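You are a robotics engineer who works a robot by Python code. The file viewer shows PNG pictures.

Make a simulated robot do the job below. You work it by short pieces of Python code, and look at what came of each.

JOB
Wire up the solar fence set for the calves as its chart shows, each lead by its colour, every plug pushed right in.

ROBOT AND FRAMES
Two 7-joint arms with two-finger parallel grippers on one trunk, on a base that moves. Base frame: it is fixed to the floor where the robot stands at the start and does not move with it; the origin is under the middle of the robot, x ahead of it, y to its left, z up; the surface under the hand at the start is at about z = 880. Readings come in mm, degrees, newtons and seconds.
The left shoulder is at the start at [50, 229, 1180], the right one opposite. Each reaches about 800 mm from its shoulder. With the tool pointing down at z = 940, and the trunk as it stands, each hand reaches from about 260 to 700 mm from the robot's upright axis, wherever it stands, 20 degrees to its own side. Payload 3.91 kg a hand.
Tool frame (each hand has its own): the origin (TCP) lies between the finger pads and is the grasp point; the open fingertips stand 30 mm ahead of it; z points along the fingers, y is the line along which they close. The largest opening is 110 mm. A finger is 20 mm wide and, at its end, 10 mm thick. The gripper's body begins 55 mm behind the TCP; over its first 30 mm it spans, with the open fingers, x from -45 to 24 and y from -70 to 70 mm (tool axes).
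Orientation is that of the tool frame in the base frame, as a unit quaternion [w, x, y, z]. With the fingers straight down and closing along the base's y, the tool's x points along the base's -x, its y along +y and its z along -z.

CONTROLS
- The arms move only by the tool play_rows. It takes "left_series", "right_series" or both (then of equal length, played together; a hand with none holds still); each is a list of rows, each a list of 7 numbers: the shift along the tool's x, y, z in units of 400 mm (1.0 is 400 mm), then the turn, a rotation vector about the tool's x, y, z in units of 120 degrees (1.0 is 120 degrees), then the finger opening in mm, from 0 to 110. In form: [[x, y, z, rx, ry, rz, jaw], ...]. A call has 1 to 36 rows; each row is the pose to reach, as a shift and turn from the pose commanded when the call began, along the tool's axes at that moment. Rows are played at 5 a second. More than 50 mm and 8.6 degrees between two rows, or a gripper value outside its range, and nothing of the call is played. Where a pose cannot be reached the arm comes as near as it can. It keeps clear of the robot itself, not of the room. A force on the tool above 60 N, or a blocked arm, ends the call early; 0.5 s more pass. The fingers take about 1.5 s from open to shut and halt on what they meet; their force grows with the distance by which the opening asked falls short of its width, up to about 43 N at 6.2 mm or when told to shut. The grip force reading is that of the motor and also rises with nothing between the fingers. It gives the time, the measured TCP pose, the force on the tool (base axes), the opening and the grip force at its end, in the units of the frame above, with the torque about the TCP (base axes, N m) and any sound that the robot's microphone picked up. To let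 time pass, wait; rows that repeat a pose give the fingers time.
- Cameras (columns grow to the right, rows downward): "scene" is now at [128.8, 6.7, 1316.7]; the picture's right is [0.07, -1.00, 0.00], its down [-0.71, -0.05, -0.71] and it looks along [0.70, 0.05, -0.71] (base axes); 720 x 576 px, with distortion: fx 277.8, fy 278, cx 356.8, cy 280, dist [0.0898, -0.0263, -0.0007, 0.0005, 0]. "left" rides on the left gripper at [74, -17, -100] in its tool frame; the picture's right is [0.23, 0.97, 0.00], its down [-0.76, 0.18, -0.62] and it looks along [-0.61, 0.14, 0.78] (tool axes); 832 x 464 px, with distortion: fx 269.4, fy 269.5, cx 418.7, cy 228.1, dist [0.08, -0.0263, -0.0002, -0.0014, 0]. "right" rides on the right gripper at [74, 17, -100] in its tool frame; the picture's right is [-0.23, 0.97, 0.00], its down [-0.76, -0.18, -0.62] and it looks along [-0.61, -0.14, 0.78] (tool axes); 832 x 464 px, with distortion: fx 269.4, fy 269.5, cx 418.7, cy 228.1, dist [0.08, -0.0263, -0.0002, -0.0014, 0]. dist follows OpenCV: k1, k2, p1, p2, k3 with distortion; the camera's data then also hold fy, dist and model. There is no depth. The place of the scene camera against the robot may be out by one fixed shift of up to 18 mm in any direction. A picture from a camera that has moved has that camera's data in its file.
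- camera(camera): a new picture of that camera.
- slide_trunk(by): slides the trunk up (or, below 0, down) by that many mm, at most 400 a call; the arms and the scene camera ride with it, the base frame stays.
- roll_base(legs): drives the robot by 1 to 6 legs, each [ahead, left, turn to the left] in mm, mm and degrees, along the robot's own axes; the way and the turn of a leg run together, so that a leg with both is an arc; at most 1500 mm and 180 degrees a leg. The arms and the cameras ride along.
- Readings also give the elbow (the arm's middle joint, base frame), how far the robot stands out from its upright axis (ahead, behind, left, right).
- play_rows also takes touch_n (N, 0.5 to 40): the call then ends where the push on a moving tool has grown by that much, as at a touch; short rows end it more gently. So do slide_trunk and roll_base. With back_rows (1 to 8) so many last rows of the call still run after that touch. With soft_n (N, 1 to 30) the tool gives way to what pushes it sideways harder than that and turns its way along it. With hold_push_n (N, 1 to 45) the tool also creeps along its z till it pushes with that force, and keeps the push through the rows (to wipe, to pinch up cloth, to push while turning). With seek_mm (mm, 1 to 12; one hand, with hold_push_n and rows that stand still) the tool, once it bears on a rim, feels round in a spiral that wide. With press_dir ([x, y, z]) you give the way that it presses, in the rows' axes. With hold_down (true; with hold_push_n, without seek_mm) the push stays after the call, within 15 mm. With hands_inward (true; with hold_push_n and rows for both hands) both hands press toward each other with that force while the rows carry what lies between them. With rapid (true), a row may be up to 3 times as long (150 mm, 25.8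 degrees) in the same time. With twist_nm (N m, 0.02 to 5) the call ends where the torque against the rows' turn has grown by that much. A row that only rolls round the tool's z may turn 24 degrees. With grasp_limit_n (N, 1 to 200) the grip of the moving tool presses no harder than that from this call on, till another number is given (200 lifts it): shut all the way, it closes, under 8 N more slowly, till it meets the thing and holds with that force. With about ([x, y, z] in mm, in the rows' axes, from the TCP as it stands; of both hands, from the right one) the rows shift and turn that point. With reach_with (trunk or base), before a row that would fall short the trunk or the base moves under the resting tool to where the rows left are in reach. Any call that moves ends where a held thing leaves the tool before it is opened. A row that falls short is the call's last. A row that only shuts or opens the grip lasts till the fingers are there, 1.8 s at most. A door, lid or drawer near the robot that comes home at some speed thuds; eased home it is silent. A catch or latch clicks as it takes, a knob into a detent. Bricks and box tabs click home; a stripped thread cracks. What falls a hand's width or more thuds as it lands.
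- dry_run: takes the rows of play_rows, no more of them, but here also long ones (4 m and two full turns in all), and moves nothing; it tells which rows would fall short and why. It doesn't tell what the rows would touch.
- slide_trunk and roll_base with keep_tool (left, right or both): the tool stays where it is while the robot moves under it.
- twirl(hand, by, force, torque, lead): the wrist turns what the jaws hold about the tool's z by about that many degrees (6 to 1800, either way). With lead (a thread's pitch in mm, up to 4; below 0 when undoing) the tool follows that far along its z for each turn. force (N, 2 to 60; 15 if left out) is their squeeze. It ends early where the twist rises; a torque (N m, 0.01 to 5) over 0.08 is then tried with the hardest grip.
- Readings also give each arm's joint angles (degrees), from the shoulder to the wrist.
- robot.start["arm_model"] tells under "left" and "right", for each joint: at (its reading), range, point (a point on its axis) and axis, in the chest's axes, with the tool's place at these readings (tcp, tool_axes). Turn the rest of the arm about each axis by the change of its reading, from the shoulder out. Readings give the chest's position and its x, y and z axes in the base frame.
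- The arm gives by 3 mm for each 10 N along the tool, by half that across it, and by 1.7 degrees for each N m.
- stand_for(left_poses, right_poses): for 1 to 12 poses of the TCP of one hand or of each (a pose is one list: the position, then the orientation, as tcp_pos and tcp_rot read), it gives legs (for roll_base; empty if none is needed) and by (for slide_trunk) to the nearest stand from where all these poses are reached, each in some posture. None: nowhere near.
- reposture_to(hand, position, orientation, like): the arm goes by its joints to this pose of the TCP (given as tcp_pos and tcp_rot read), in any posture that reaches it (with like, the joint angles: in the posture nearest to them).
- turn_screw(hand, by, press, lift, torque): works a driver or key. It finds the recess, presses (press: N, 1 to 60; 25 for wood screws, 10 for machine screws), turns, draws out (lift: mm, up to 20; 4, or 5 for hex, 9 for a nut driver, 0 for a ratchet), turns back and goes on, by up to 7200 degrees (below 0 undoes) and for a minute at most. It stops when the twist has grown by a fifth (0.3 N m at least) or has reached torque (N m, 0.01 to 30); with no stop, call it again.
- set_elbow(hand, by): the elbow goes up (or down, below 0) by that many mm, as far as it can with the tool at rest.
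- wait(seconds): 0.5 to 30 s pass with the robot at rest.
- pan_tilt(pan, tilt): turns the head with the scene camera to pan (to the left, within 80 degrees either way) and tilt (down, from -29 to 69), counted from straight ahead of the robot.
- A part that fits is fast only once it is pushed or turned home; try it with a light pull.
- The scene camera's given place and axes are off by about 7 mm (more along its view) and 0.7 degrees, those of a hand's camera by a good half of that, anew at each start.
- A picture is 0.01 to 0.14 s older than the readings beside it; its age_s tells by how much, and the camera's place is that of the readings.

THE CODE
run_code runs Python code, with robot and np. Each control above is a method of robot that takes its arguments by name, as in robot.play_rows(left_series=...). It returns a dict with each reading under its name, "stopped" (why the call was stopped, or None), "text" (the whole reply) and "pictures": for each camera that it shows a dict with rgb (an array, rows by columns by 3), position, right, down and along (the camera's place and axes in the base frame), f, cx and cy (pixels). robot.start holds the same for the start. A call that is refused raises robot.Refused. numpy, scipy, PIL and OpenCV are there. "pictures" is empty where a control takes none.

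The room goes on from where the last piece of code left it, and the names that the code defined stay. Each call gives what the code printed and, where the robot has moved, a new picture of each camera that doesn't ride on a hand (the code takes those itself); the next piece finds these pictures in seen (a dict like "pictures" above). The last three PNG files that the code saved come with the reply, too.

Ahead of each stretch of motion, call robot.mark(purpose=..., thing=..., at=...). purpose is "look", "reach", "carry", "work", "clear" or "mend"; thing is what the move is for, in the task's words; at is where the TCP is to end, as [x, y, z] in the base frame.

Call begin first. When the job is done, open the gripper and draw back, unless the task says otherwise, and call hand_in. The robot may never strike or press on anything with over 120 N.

Request:
begin()

```text
The code runs in /workdir/runs/start0.
time: 0.0
left_tcp_pos: [359.2, 211.5, 1217.3]
left_tcp_rot: [0.0, 0.0, 1.0, 0.0]
left_ft_force: [0.4, -0.5, -0.7]
left_wrist_torque: [0.01, -0.01, 0.02]
left_finger_gap: 110.0
left_grip_force: 0.1
left_joint angles: [114.0, 49.9, -74.4, 109.6, 118.4, -115.2, 68.4]
left_elbow: [243.3, 452.2, 1272.9]
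right_tcp_pos: [344.5, -438.0, 1167.2]
right_tcp_rot: [0.0, 0.001, 1.0, -0.001]
right_ft_force: [-0.4, -0.9, 0.3]
right_wrist_torque: [0.03, -0.02, 0.01]
right_finger_gap: 110.0
right_grip_force: 0.2
right_joint angles: [4.4, 111.2, 12.5, 105.4, 115.3, -99.8, 19.2]
right_elbow: [60.9, -514.0, 1297.4]
trunk travel left (down, up): [-400.0, 103.0]
robot x, y, heading: [0.5, 0.5, -0.2]
stands out: [404.0, 295.0, 521.0, 584.0]
chest position: [1.4, -0.3, 1180.8]
chest axes: [[1.0, 0.0, 0.0], [0.0, 1.0, 0.0], [0.0, 0.0, 1.0]]
head pan, tilt: [3.8, 45.1]
at 0 s; pictures: scene
```

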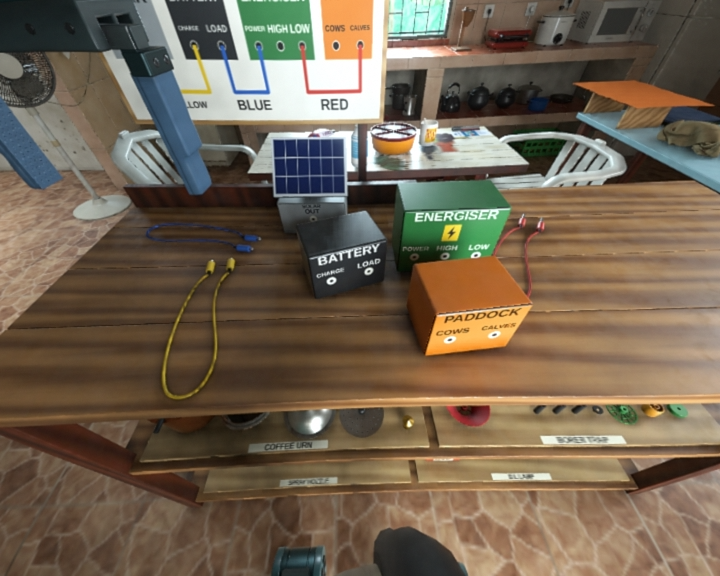

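```python
from PIL import Image
import cv2, json
print(robot.start.keys())
print(robot.start['text'])
for k,v in robot.start['pictures']['scene'].items():
    if k!='rgb': print(k,v)
print(robot.start['arm_model'])
def save(p,name,scale=1,crop=None):
    im=Image.fromarray(p['rgb'] if isinstance(p,dict) else p)
    if crop: im=im.crop(crop)
    if scale!=1: im=im.resize((int(im.width*scale),int(im.height*scale)),Image.LANCZOS)
    im.save(name)
L=robot.camera(camera='left'); R=robot.camera(camera='right')
print(L['text'])
save(L['pictures']['left'],'l.png',1.5); save(R['pictures']['right'],'r.png',1.5)
S=robot.camera(camera='scene')['pictures']['scene']
save(S,'s.png',3,(100,0,600,420))
```

```text
dict_keys(['stopped', 'text', 'time', 'left_tcp_pos', 'left_tcp_rot', 'left_ft_force', 'left_wrist_torque', 'left_finger_gap', 'left_grip_force', 'left_joint angles', 'left_elbow', 'right_tcp_pos', 'right_tcp_rot', 'right_ft_force', 'right_wrist_torque', 'right_finger_gap', 'right_grip_force', 'right_joint angles', 'right_elbow', 'trunk travel left (down, up)', 'robot x, y, heading', 'stands out', 'chest position', 'chest axes', 'head pan, tilt', 'pictures', 'arm_model'])
time: 0.0
left_tcp_pos: [359.2, 211.5, 1217.3]
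left_tcp_rot: [0.0, 0.0, 1.0, 0.0]
left_ft_force: [0.4, -0.5, -0.7]
left_wrist_torque: [0.01, -0.01, 0.02]
left_finger_gap: 110.0
left_grip_force: 0.1
left_joint angles: [114.0, 49.9, -74.4, 109.6, 118.4, -115.2, 68.4]
left_elbow: [243.3, 452.2, 1272.9]
right_tcp_pos: [344.5, -438.0, 1167.2]
right_tcp_rot: [0.0, 0.001, 1.0, -0.001]
right_ft_force: [-0.4, -0.9, 0.3]
right_wrist_torque: [0.03, -0.02, 0.01]
right_finger_gap: 110.0
right_grip_force: 0.2
right_joint angles: [4.4, 111.2, 12.5, 105.4, 115.3, -99.8, 19.2]
right_elbow: [60.9, -514.0, 1297.4]
trunk travel left (down, up): [-400.0, 103.0]
robot x, y, heading: [0.5, 0.5, -0.2]
stands out: [404.0, 295.0, 521.0, 584.0]
chest position: [1.4, -0.3, 1180.8]
chest axes: [[1.0, 0.0, 0.0], [0.0, 1.0, 0.0], [0.0, 0.0, 1.0]]
head pan, tilt: [3.8, 45.1]
position [ 128.8    6.7 1316.7]
right [ 0.0671 -0.9977  0.    ]
down [-0.7067 -0.0475 -0.706 ]
along [ 0.7044  0.0474 -0.7082]
f 277.8
cx 356.8
cy 280.0
fy 278.0
dist [ 0.0898 -0.0263 -0.0007  0.0005  0.    ]
model radial
age_s 0.037
{'left': {'at': [114.01, 49.87, -74.42, 109.57, 118.38, -115.17, 68.42], 'range': [[-66.0, 170.0], [-23.0, 147.0], [-147.0, 147.0], [2.0, 144.0], [-164.0, 164.0], [-115.0, 115.0], [-172.0, 172.0]], 'point': [[50.0, 164.6, 0.0], [50.0, 229.0, 0.0], [104.8, 300.1, 24.4], [243.8, 453.6, 92.2], [290.7, 383.1, 141.6], [358.8, 211.5, 228.5], [358.8, 211.5, 173.5]], 'axis': [[0.0, -1.0, 0.0], [-0.4068, 0.0, 0.9135], [-0.5888, -0.7646, -0.2622], [0.5795, -0.1731, -0.7964], [-0.3337, 0.8411, -0.4256], [-0.9296, -0.3686, 0.0005], [0.0004, 0.0006, 1.0]], 'slides': [False, False, False, False, False, False, False], 'tcp': [358.7, 211.4, 38.5], 'tool_axes': [[-1.0, -0.0008, 0.0004], [-0.0008, 1.0, -0.0006], [-0.0004, -0.0006, -1.0]]}, 'right': {'at': [4.42, 111.18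, 12.48, 105.43, 115.27, -99.78, 19.24], 'range': [[-66.0, 170.0], [-23.0, 147.0], [-147.0, 147.0], [2.0, 144.0], [-164.0, 164.0], [-115.0, 115.0], [-172.0, 172.0]], 'point': [[50.0, -164.6, 0.0], [50.0, -229.0, 0.0], [47.4, -315.7, 33.5], [60.5, -516.5, 117.2], [154.4, -503.0, 142.0], [344.3, -437.0, 176.7], [344.4, -437.0, 121.7]], 'axis': [[0.0, -1.0, 0.0], [-0.997, 0.0, -0.077], [-0.0278, -0.9324, 0.3603], [-0.2857, 0.3528, 0.891], [0.9308, 0.3234, 0.1704], [0.3282, -0.9446, 0.0], [0.0005, 0.0001, -1.0]], 'slides': [False, False, False, False, False, False, False], 'tcp': [344.4, -437.0, -13.3], 'tool_axes': [[-1.0, 0.0014, -0.0005], [0.0014, 1.0, 0.0001], [0.0005, 0.0001, -1.0]]}}
taken
at 0 s; pictures: l.png, r.png, s.png
```

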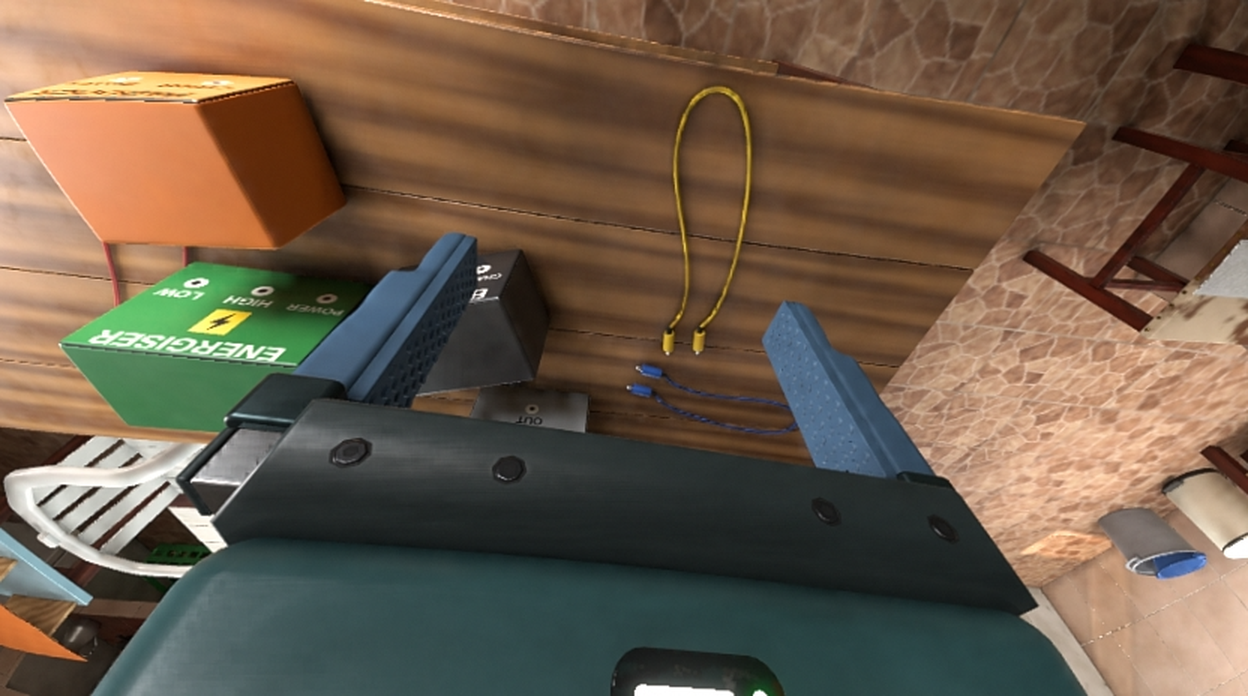

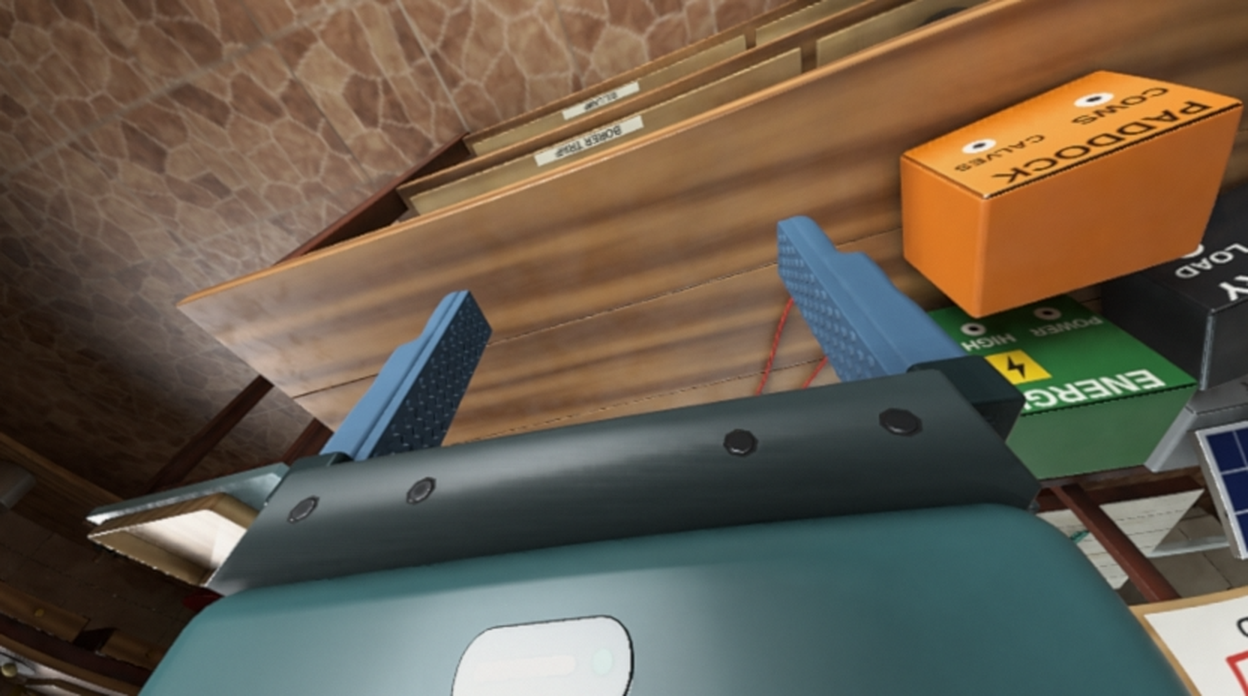

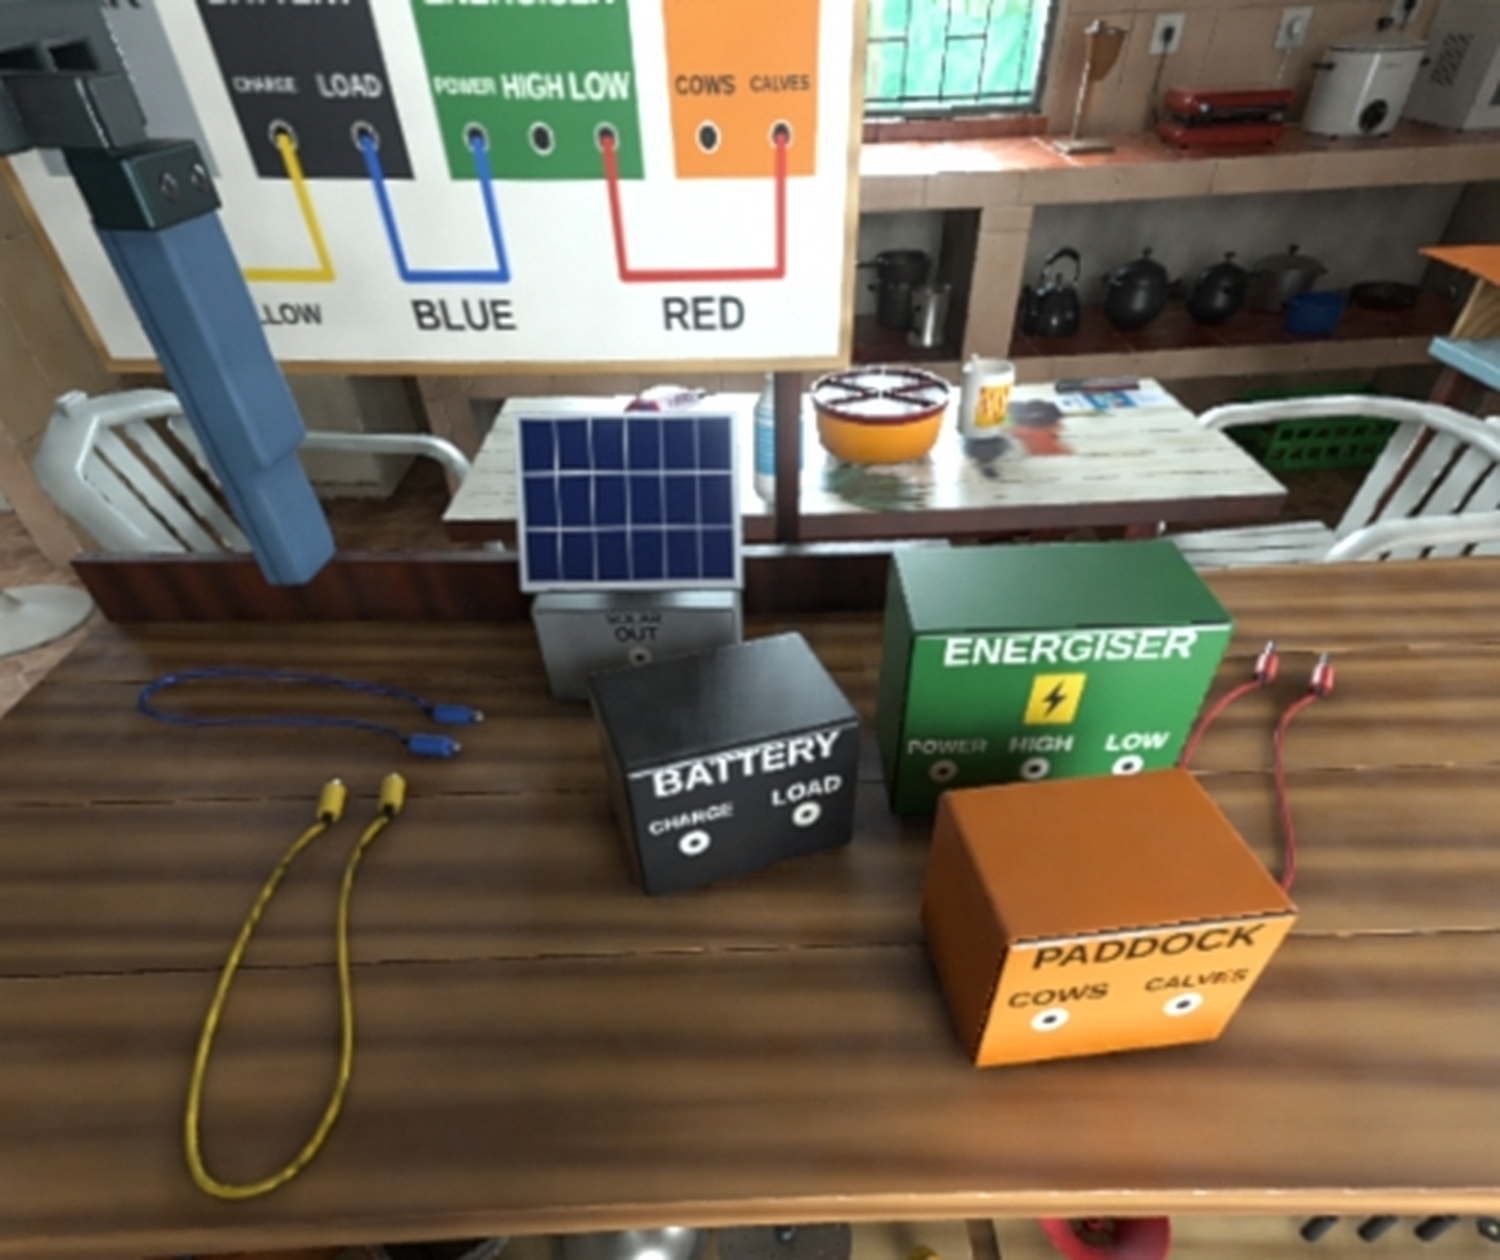

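```python
S0=S; L0=L['pictures']['left']; R0=R['pictures']['right']
robot.mark(purpose='look',thing='chart',at=[359.2,211.5,1217.3])
r=robot.pan_tilt(pan=10,tilt=20)
print(r['text'])
S1=robot.camera(camera='scene')['pictures']['scene']
save(S1,'s.png',3,(120,30,520,330))
```

```text
time: 1.3
left_tcp_pos: [359.2, 211.5, 1217.3]
left_tcp_rot: [0.0, 0.0, 1.0, 0.0]
left_ft_force: [0.3, 0.1, 0.5]
left_wrist_torque: [0.0, 0.01, 0.06]
left_finger_gap: 110.0
left_grip_force: 0.0
left_joint angles: [114.0, 49.9, -74.4, 109.6, 118.4, -115.2, 68.4]
left_elbow: [243.3, 452.2, 1272.9]
right_tcp_pos: [344.5, -438.0, 1167.2]
right_tcp_rot: [0.0, 0.001, 1.0, -0.001]
right_ft_force: [0.8, 0.3, 0.0]
right_wrist_torque: [-0.04, -0.02, 0.0]
right_finger_gap: 110.0
right_grip_force: 0.0
right_joint angles: [4.4, 111.2, 12.5, 105.4, 115.3, -99.8, 19.2]
right_elbow: [60.9, -514.0, 1297.4]
trunk travel left (down, up): [-400.0, 103.0]
robot x, y, heading: [0.5, 0.5, -0.2]
stands out: [404.0, 295.0, 521.0, 584.0]
chest position: [1.4, -0.3, 1180.8]
chest axes: [[1.0, 0.0, 0.0], [0.0, 1.0, 0.0], [0.0, 0.0, 1.0]]
head pan, tilt: [10.1, 20.0]
at 1 s; pictures: scene, s.png
```

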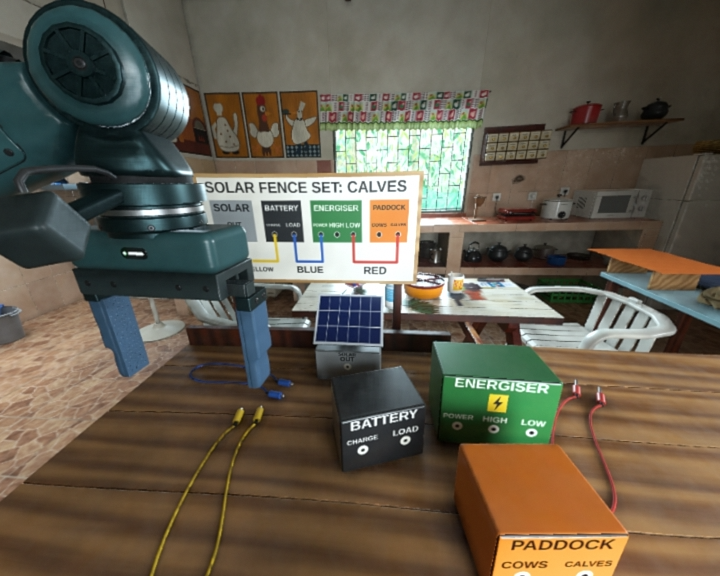

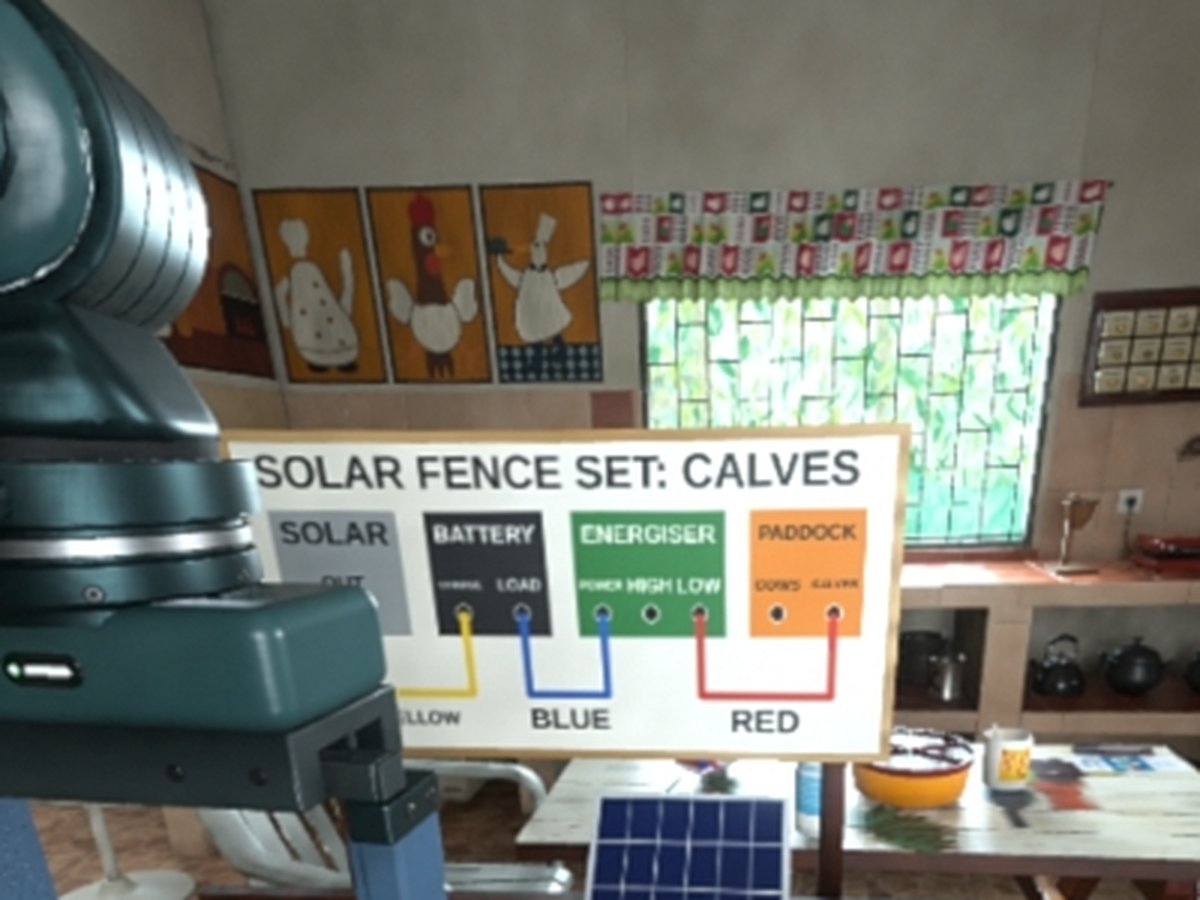

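```python
from scipy.spatial.transform import Rotation as Rot
from PIL import ImageDraw
def Kof(p): return np.array([[p['f'],0,p['cx']],[0,p.get('fy',p['f']),p['cy']],[0,0,1.]])
def Rof(p): return np.array([p['right'],p['down'],p['along']],float).T
def ray(p,u,v):
    n=cv2.undistortPointsIter(np.array([[[u,v]]],float),Kof(p),np.array(p['dist'],float),None,None,(3,100,1e-9))[0,0]
    d=Rof(p)@np.array([n[0],n[1],1.]); return np.array(p['position'],float),d/np.linalg.norm(d)
def onz(p,u,v,z):
    o,d=ray(p,u,v); return o+d*(z-o[2])/d[2]
def proj(p,X):
    X=np.atleast_2d(np.array(X,float)); c=(X-np.array(p['position']))@Rof(p)
    uv,_=cv2.projectPoints(c,np.zeros(3),np.zeros(3),Kof(p),np.array(p['dist'],float)); return uv[:,0,:]
def tri(obs):
    A=np.zeros((3,3));b=np.zeros(3);rs=[]
    for p,u,v in obs:
        o,d=ray(p,u,v);M=np.eye(3)-np.outer(d,d);A+=M;b+=M@o;rs.append((o,M))
    X=np.linalg.solve(A,b); return X,[round(float(np.linalg.norm(M@(X-o))),1) for o,M in rs]
def zoom(p,box,s,name,step=10,pts=None):
    im=Image.fromarray(p['rgb']).crop(box); im=im.resize((im.width*s,im.height*s),Image.BICUBIC); d=ImageDraw.Draw(im)
    x0,y0,x1,y1=box
    for x in range((x0//step+1)*step,x1,step):
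        X=(x-x0+.5)*s; d.line([(X,0),(X,8)],fill='cyan'); d.text((X+2,8),str(x),fill='cyan')
    for y in range((y0//step+1)*step,y1,step):
        Y=(y-y0+.5)*s; d.line([(0,Y),(8,Y)],fill='cyan'); d.text((10,Y-5),str(y),fill='cyan')
    if pts is not None:
        for u,v in pts:
            X=(u-x0+.5)*s;Y=(v-y0+.5)*s; d.line([(X-5,Y),(X+5,Y)],fill='magenta'); d.line([(X,Y-5),(X,Y+5)],fill='magenta')
    im.save(name)
np.set_printoptions(precision=1,suppress=True)
zoom(S0,(260,170,560,370),5,'a.png')
zoom(L0,(0,30,400,300),4,'b.png')
zoom(R0,(560,30,832,330),4,'c.png')
print({k:v for k,v in L0.items() if k!='rgb'})
```

```text
{'position': array([ 285.4,  194.4, 1319.5]), 'right': array([-0.2,  1. ,  0. ]), 'down': array([0.8, 0.2, 0.6]), 'along': array([ 0.6,  0.1, -0.8]), 'f': 269.4, 'cx': 418.7, 'cy': 228.1, 'fy': 269.5, 'dist': array([ 0.1, -0. , -0. , -0. ,  0. ]), 'model': 'radial', 'age_s': 0.044}
at 1 s; pictures: a.png, b.png, c.png
```

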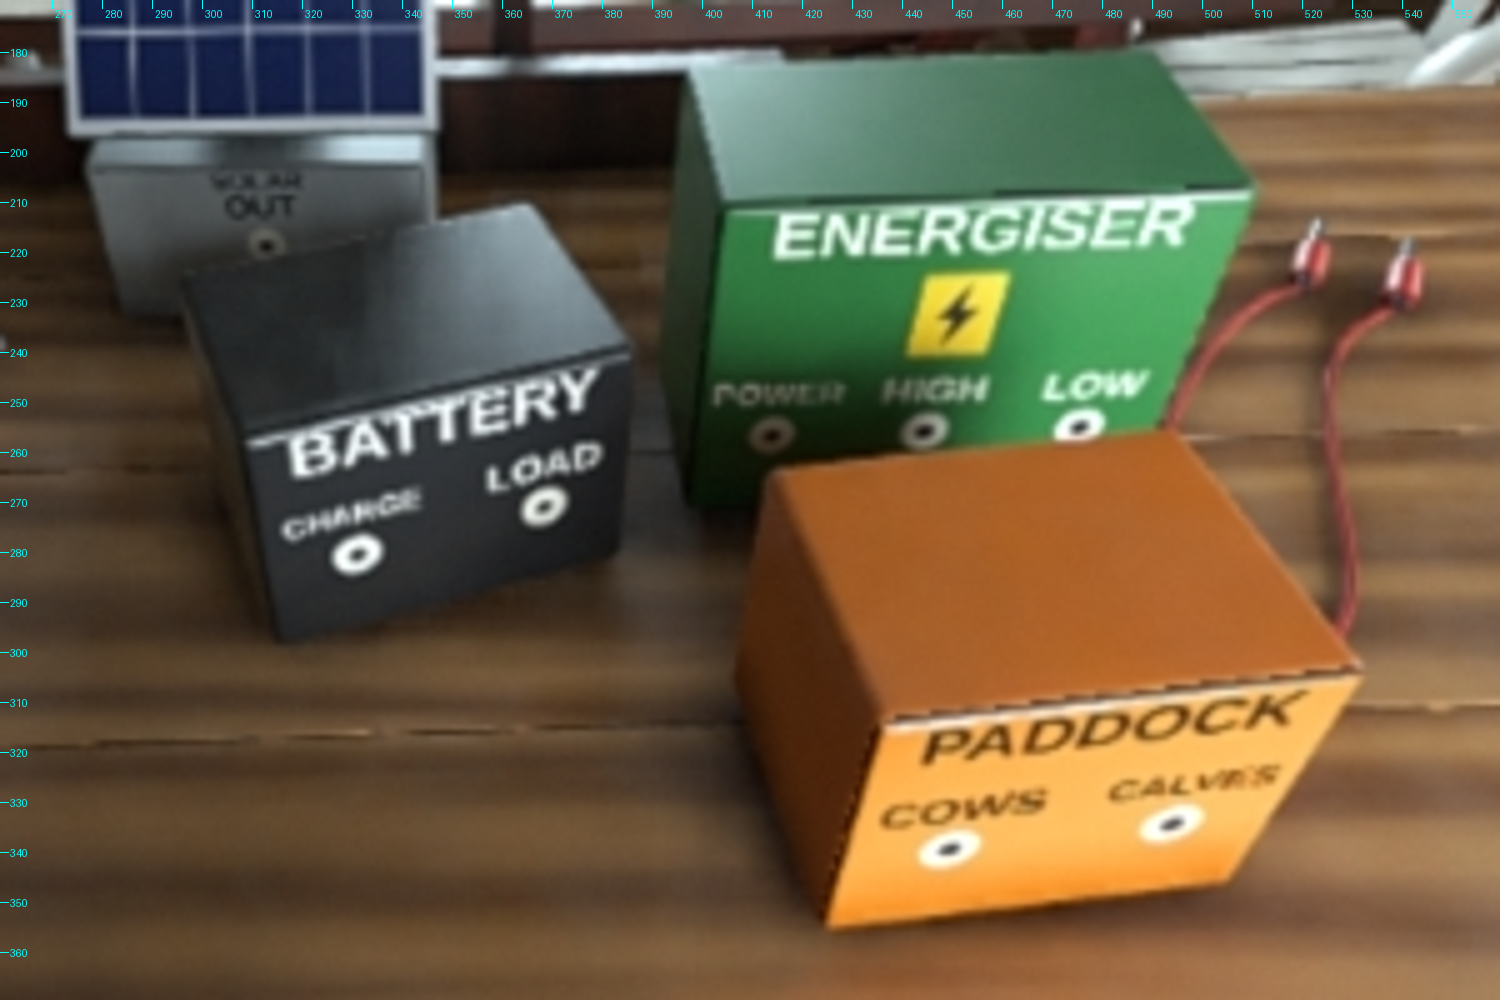

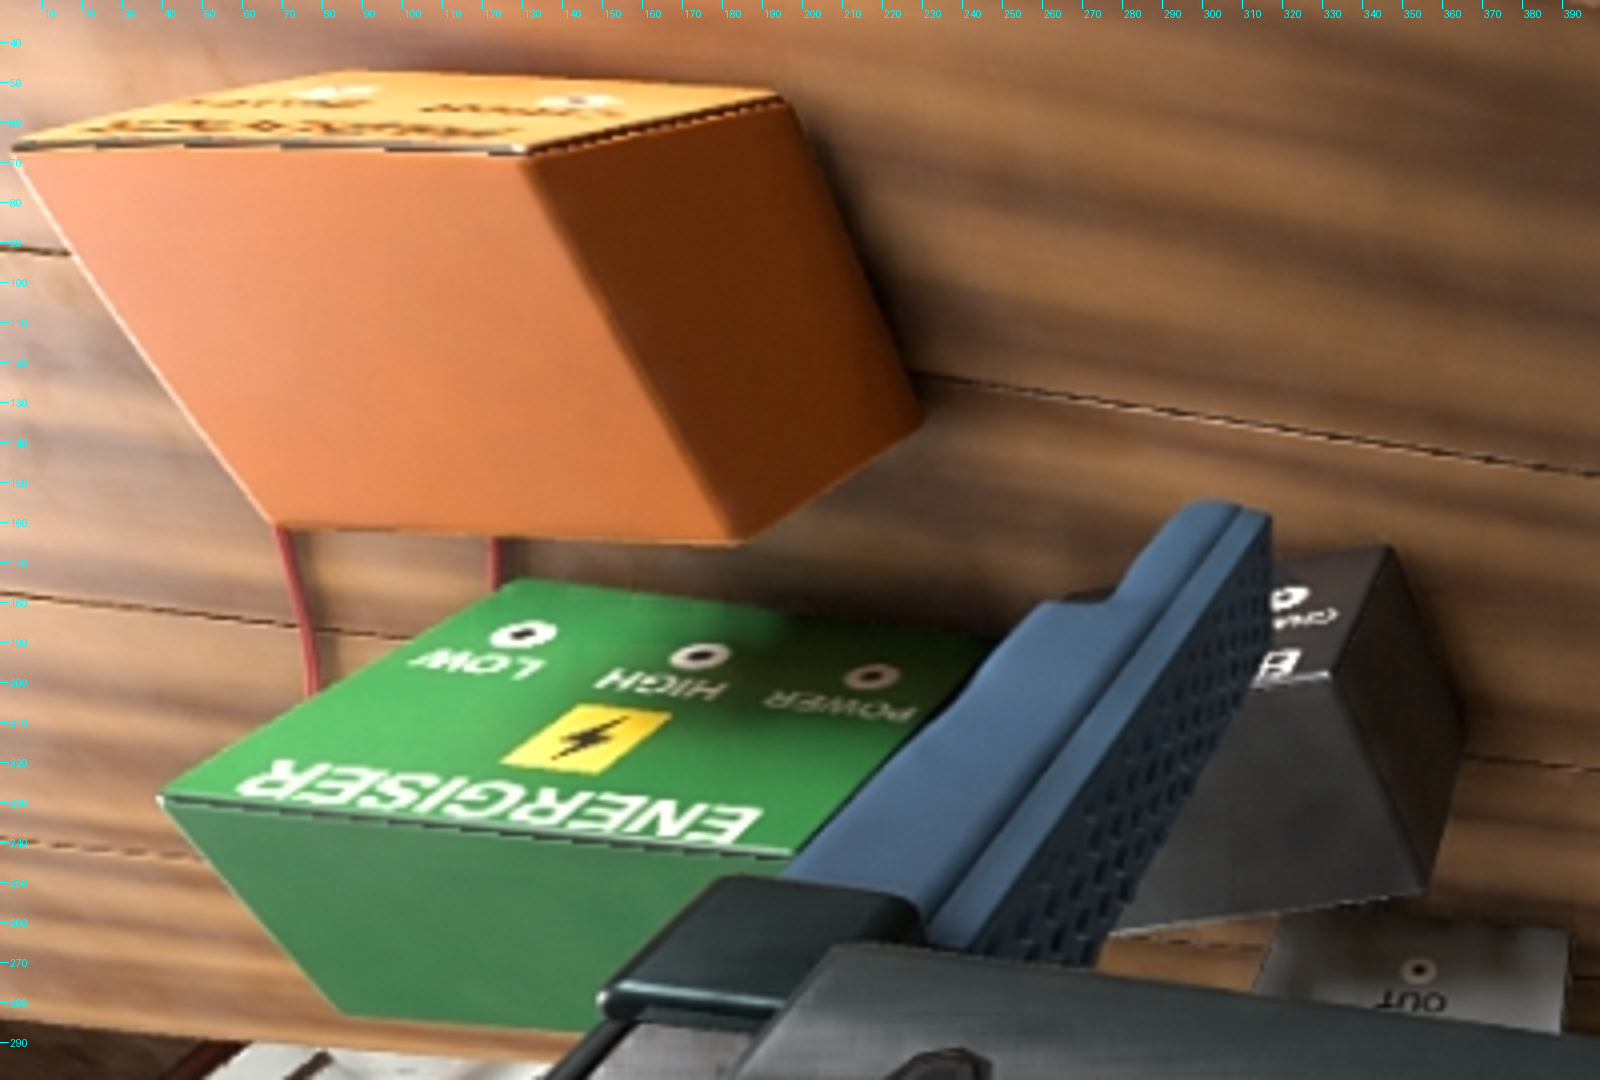

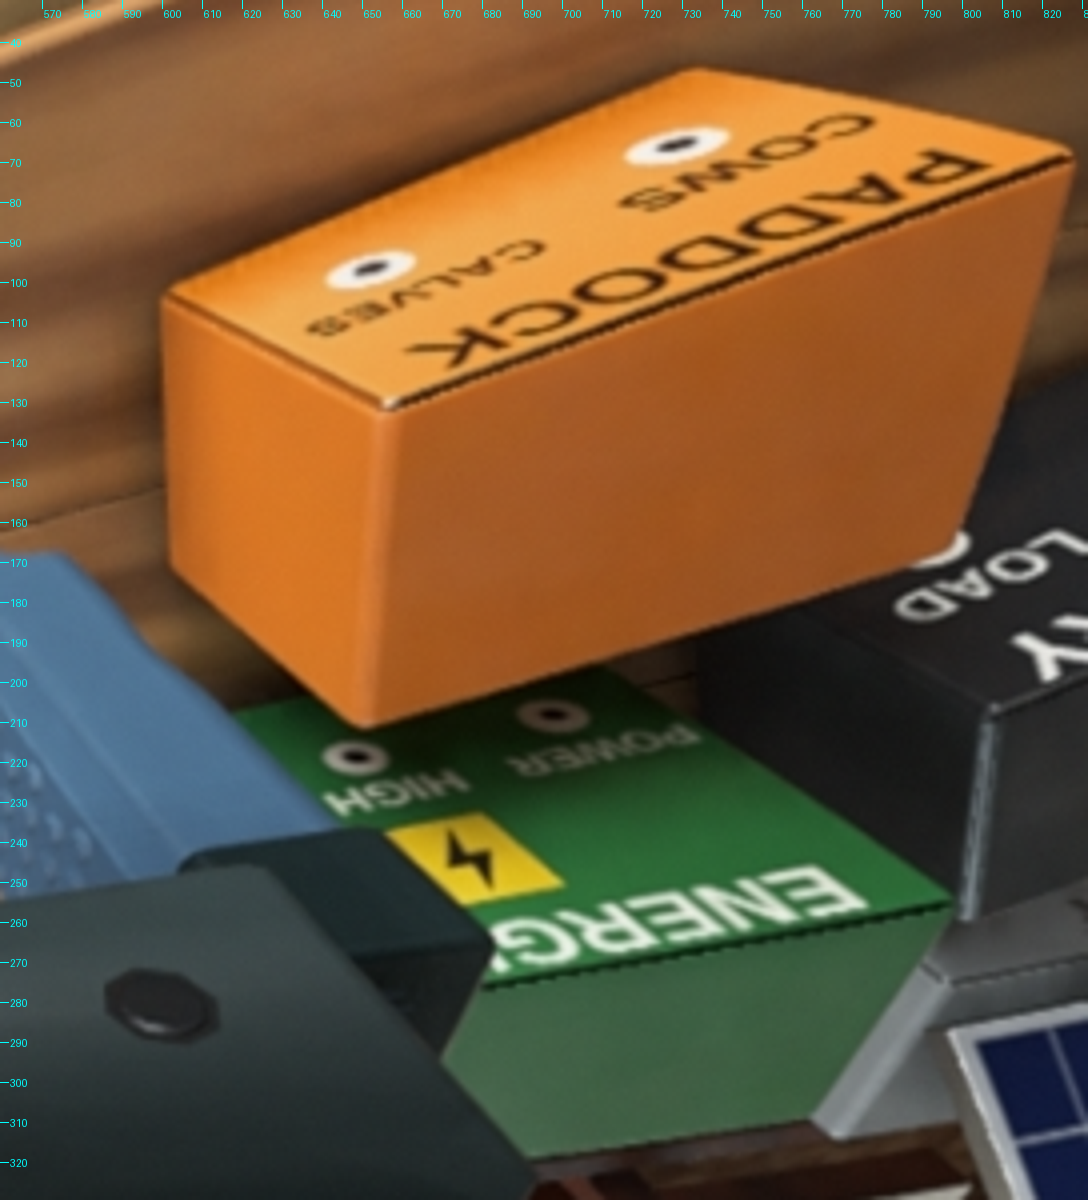

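```python
def px(box,s,X,Y): return (box[0]+X/s-.5, box[1]+Y/s-.5)
A=lambda X,Y:(S0,)+px((260,170),5,X,Y)
B=lambda X,Y:(L0,)+px((0,30),4,X,Y)
C=lambda X,Y:(R0,)+px((560,30),4,X,Y)
feat={
'OUT':[A(266,245),B(1419,970)],
'CHARGE':[A(358,554),B(1285,597)],
'POWER':[A(771,436),B(872,676),C(552,715)],
'HIGH':[A(925,431),B(700,656),C(356,757)],
'LOW':[A(1079,427),B(523,634)],
'COWS':[A(950,849),B(577,101),C(677,146)],
'CALVES':[A(1172,824),C(371,269)],
'pad_ftl':[A(884,722),B(525,152),C(1073,154)],
'pad_ftr':[A(1360,670),B(12,149),C(386,407)],
'pad_fbl':[A(827,928),B(785,95),C(697,67)],
'pad_fbr':[A(1228,881),B(345,70),C(163,292)],
'pad_btl':[A(772,470),B(738,545),C(952,548)],
'pad_btr':[A(1172,428),B(272,525),C(365,727)],
'en_ftl':[A(724,207),C(952,903)],
'en_ftr':[A(1254,188),B(160,798)],
'en_btr':[A(1152,50),B(342,1014)],
'en_btl':[A(686,63),C(812,1118)],
'bat_ftl':[A(250,441),B(1330,675)],
'bat_fbl':[A(280,643),B(1390,545)],
'bat_ftr':[A(631,347),C(992,711)],
'bat_btl':[A(181,273),B(1423,890)],
'bat_btr':[A(527,203),C(966,918)],
'sol_fbl':[A(123,315),B(1570,932)],
}
P={}
for k,o in feat.items():
    P[k],e=tri(o); print(k,P[k],e)
print('LOAD',onz(*A(544,507),P['CHARGE'][2]))
zoom(S0,(130,210,280,410),7,'a.png')
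zoom(L0,(400,200,560,300),8,'b.png')
zoom(S1,(520,360,640,540),7,'c.png')
```

```text
OUT [740.2 160.3 920.9] [2.3, 2.3]
CHARGE [536.   86.1 906.6] [3.2, 3.2]
POWER [598.8 -77.5 925.5] [7.6, 7.4, 4.9]
HIGH [ 603.1 -140.7  926.9] [9.3, 8.6, 5.6]
LOW [ 642.4 -229.8  896.9] [2.5, 2.5]
COWS [ 400.5 -118.   924.6] [11.2, 10.5, 5.2]
CALVES [ 403.1 -192.4  938.3] [3.6, 3.6]
pad_ftl [397.1 -84.9 989.1] [9.4, 9.4, 5.3]
pad_ftr [ 422.8 -220.1  992. ] [12.1, 11.8, 5.6]
pad_fbl [394.4 -84.4 883.4] [12.2, 11.0, 5.5]
pad_fbr [ 420.5 -220.2  886. ] [13.3, 11.5, 5.2]
pad_btl [501.7 -61.3 991.4] [7.4, 8.1, 5.6]
pad_btr [ 527.3 -196.8  993.4] [10.7, 9.8, 5.8]
en_ftl [ 591.4  -50.9 1036. ] [2.6, 2.6]
en_ftr [ 647.6 -260.9 1013.9] [4.5, 4.5]
en_btr [ 755.  -247.3 1018.6] [5.0, 5.0]
en_btl [ 698.2  -39.7 1037.4] [4.2, 4.2]
bat_ftl [521.9 120.6 977.7] [2.5, 2.5]
bat_fbl [523.9 120.6 862.9] [4.4, 4.4]
bat_ftr [559.5 -19.5 994.9] [2.2, 2.2]
bat_btl [610.5 164.1 990.6] [2.7, 2.7]
bat_btr [658.6  24.7 994.2] [3.0, 3.0]
sol_fbl [733.  239.  880.5] [4.4, 4.4]
LOAD [566.   11.3 906.6]
at 1 s; pictures: a.png, b.png, c.png
```

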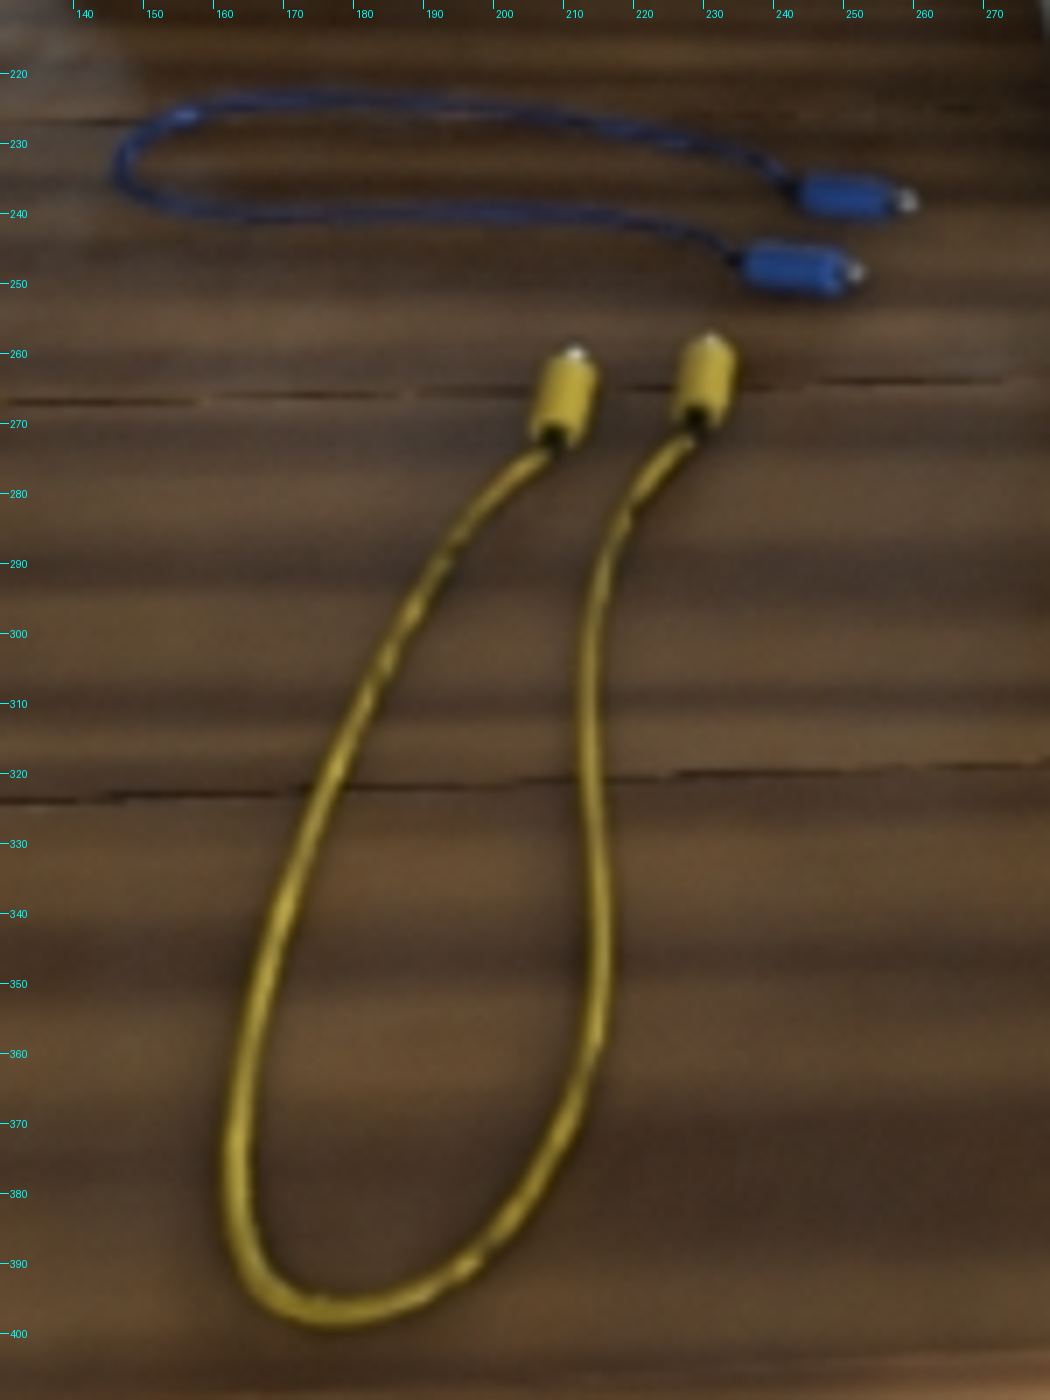

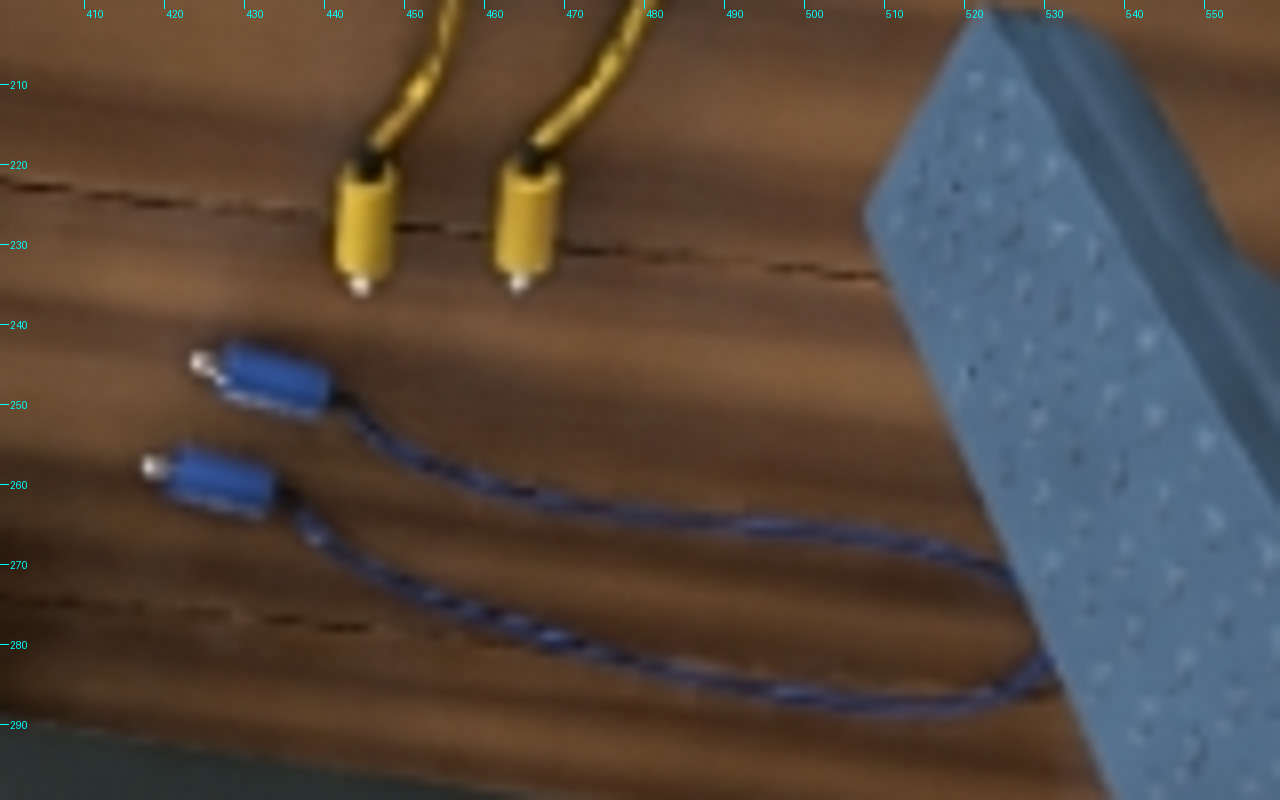

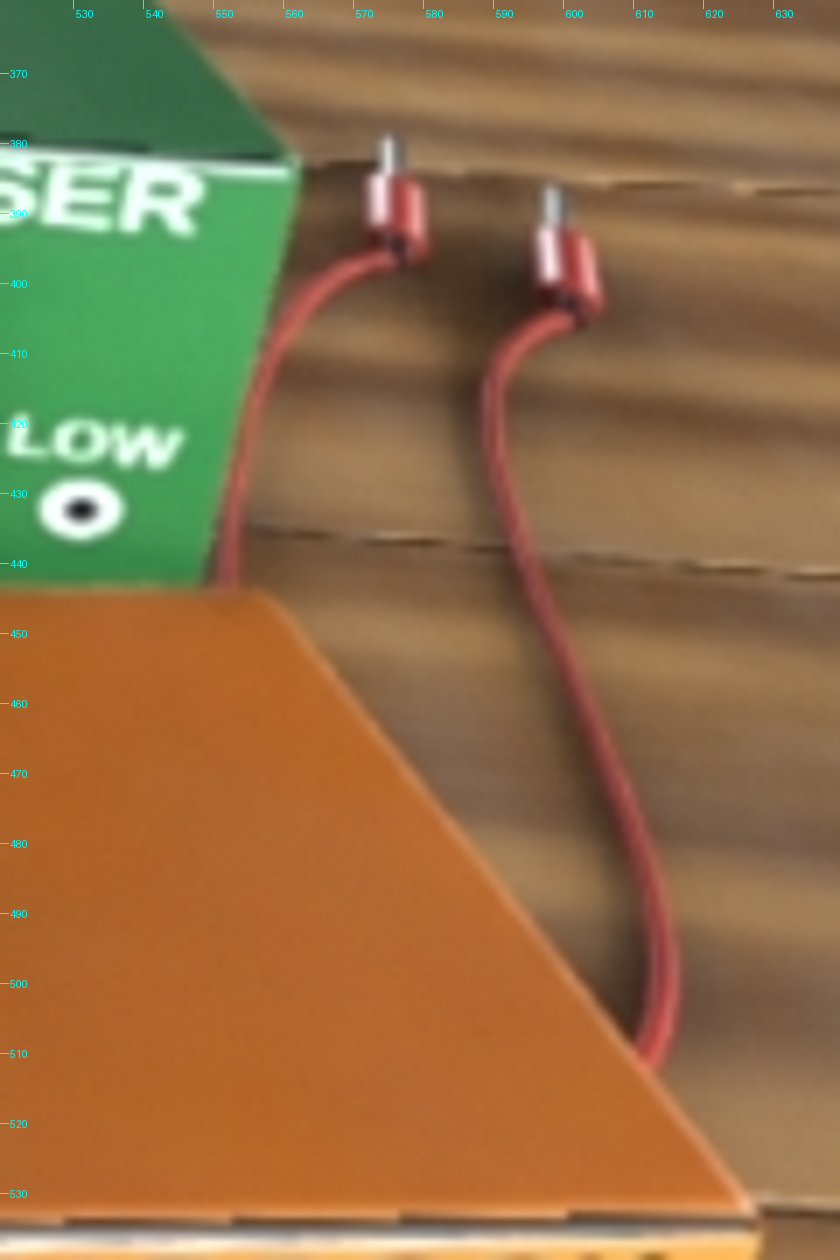

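```python
zoom(S1,(0,0,300,400),4,'a.png')
zoom(S1,(300,280,640,576),4,'b.png')
zoom(S0,(0,0,240,210),6,'c.png')
```

```text
at 1 s; pictures: a.png, b.png, c.png
```

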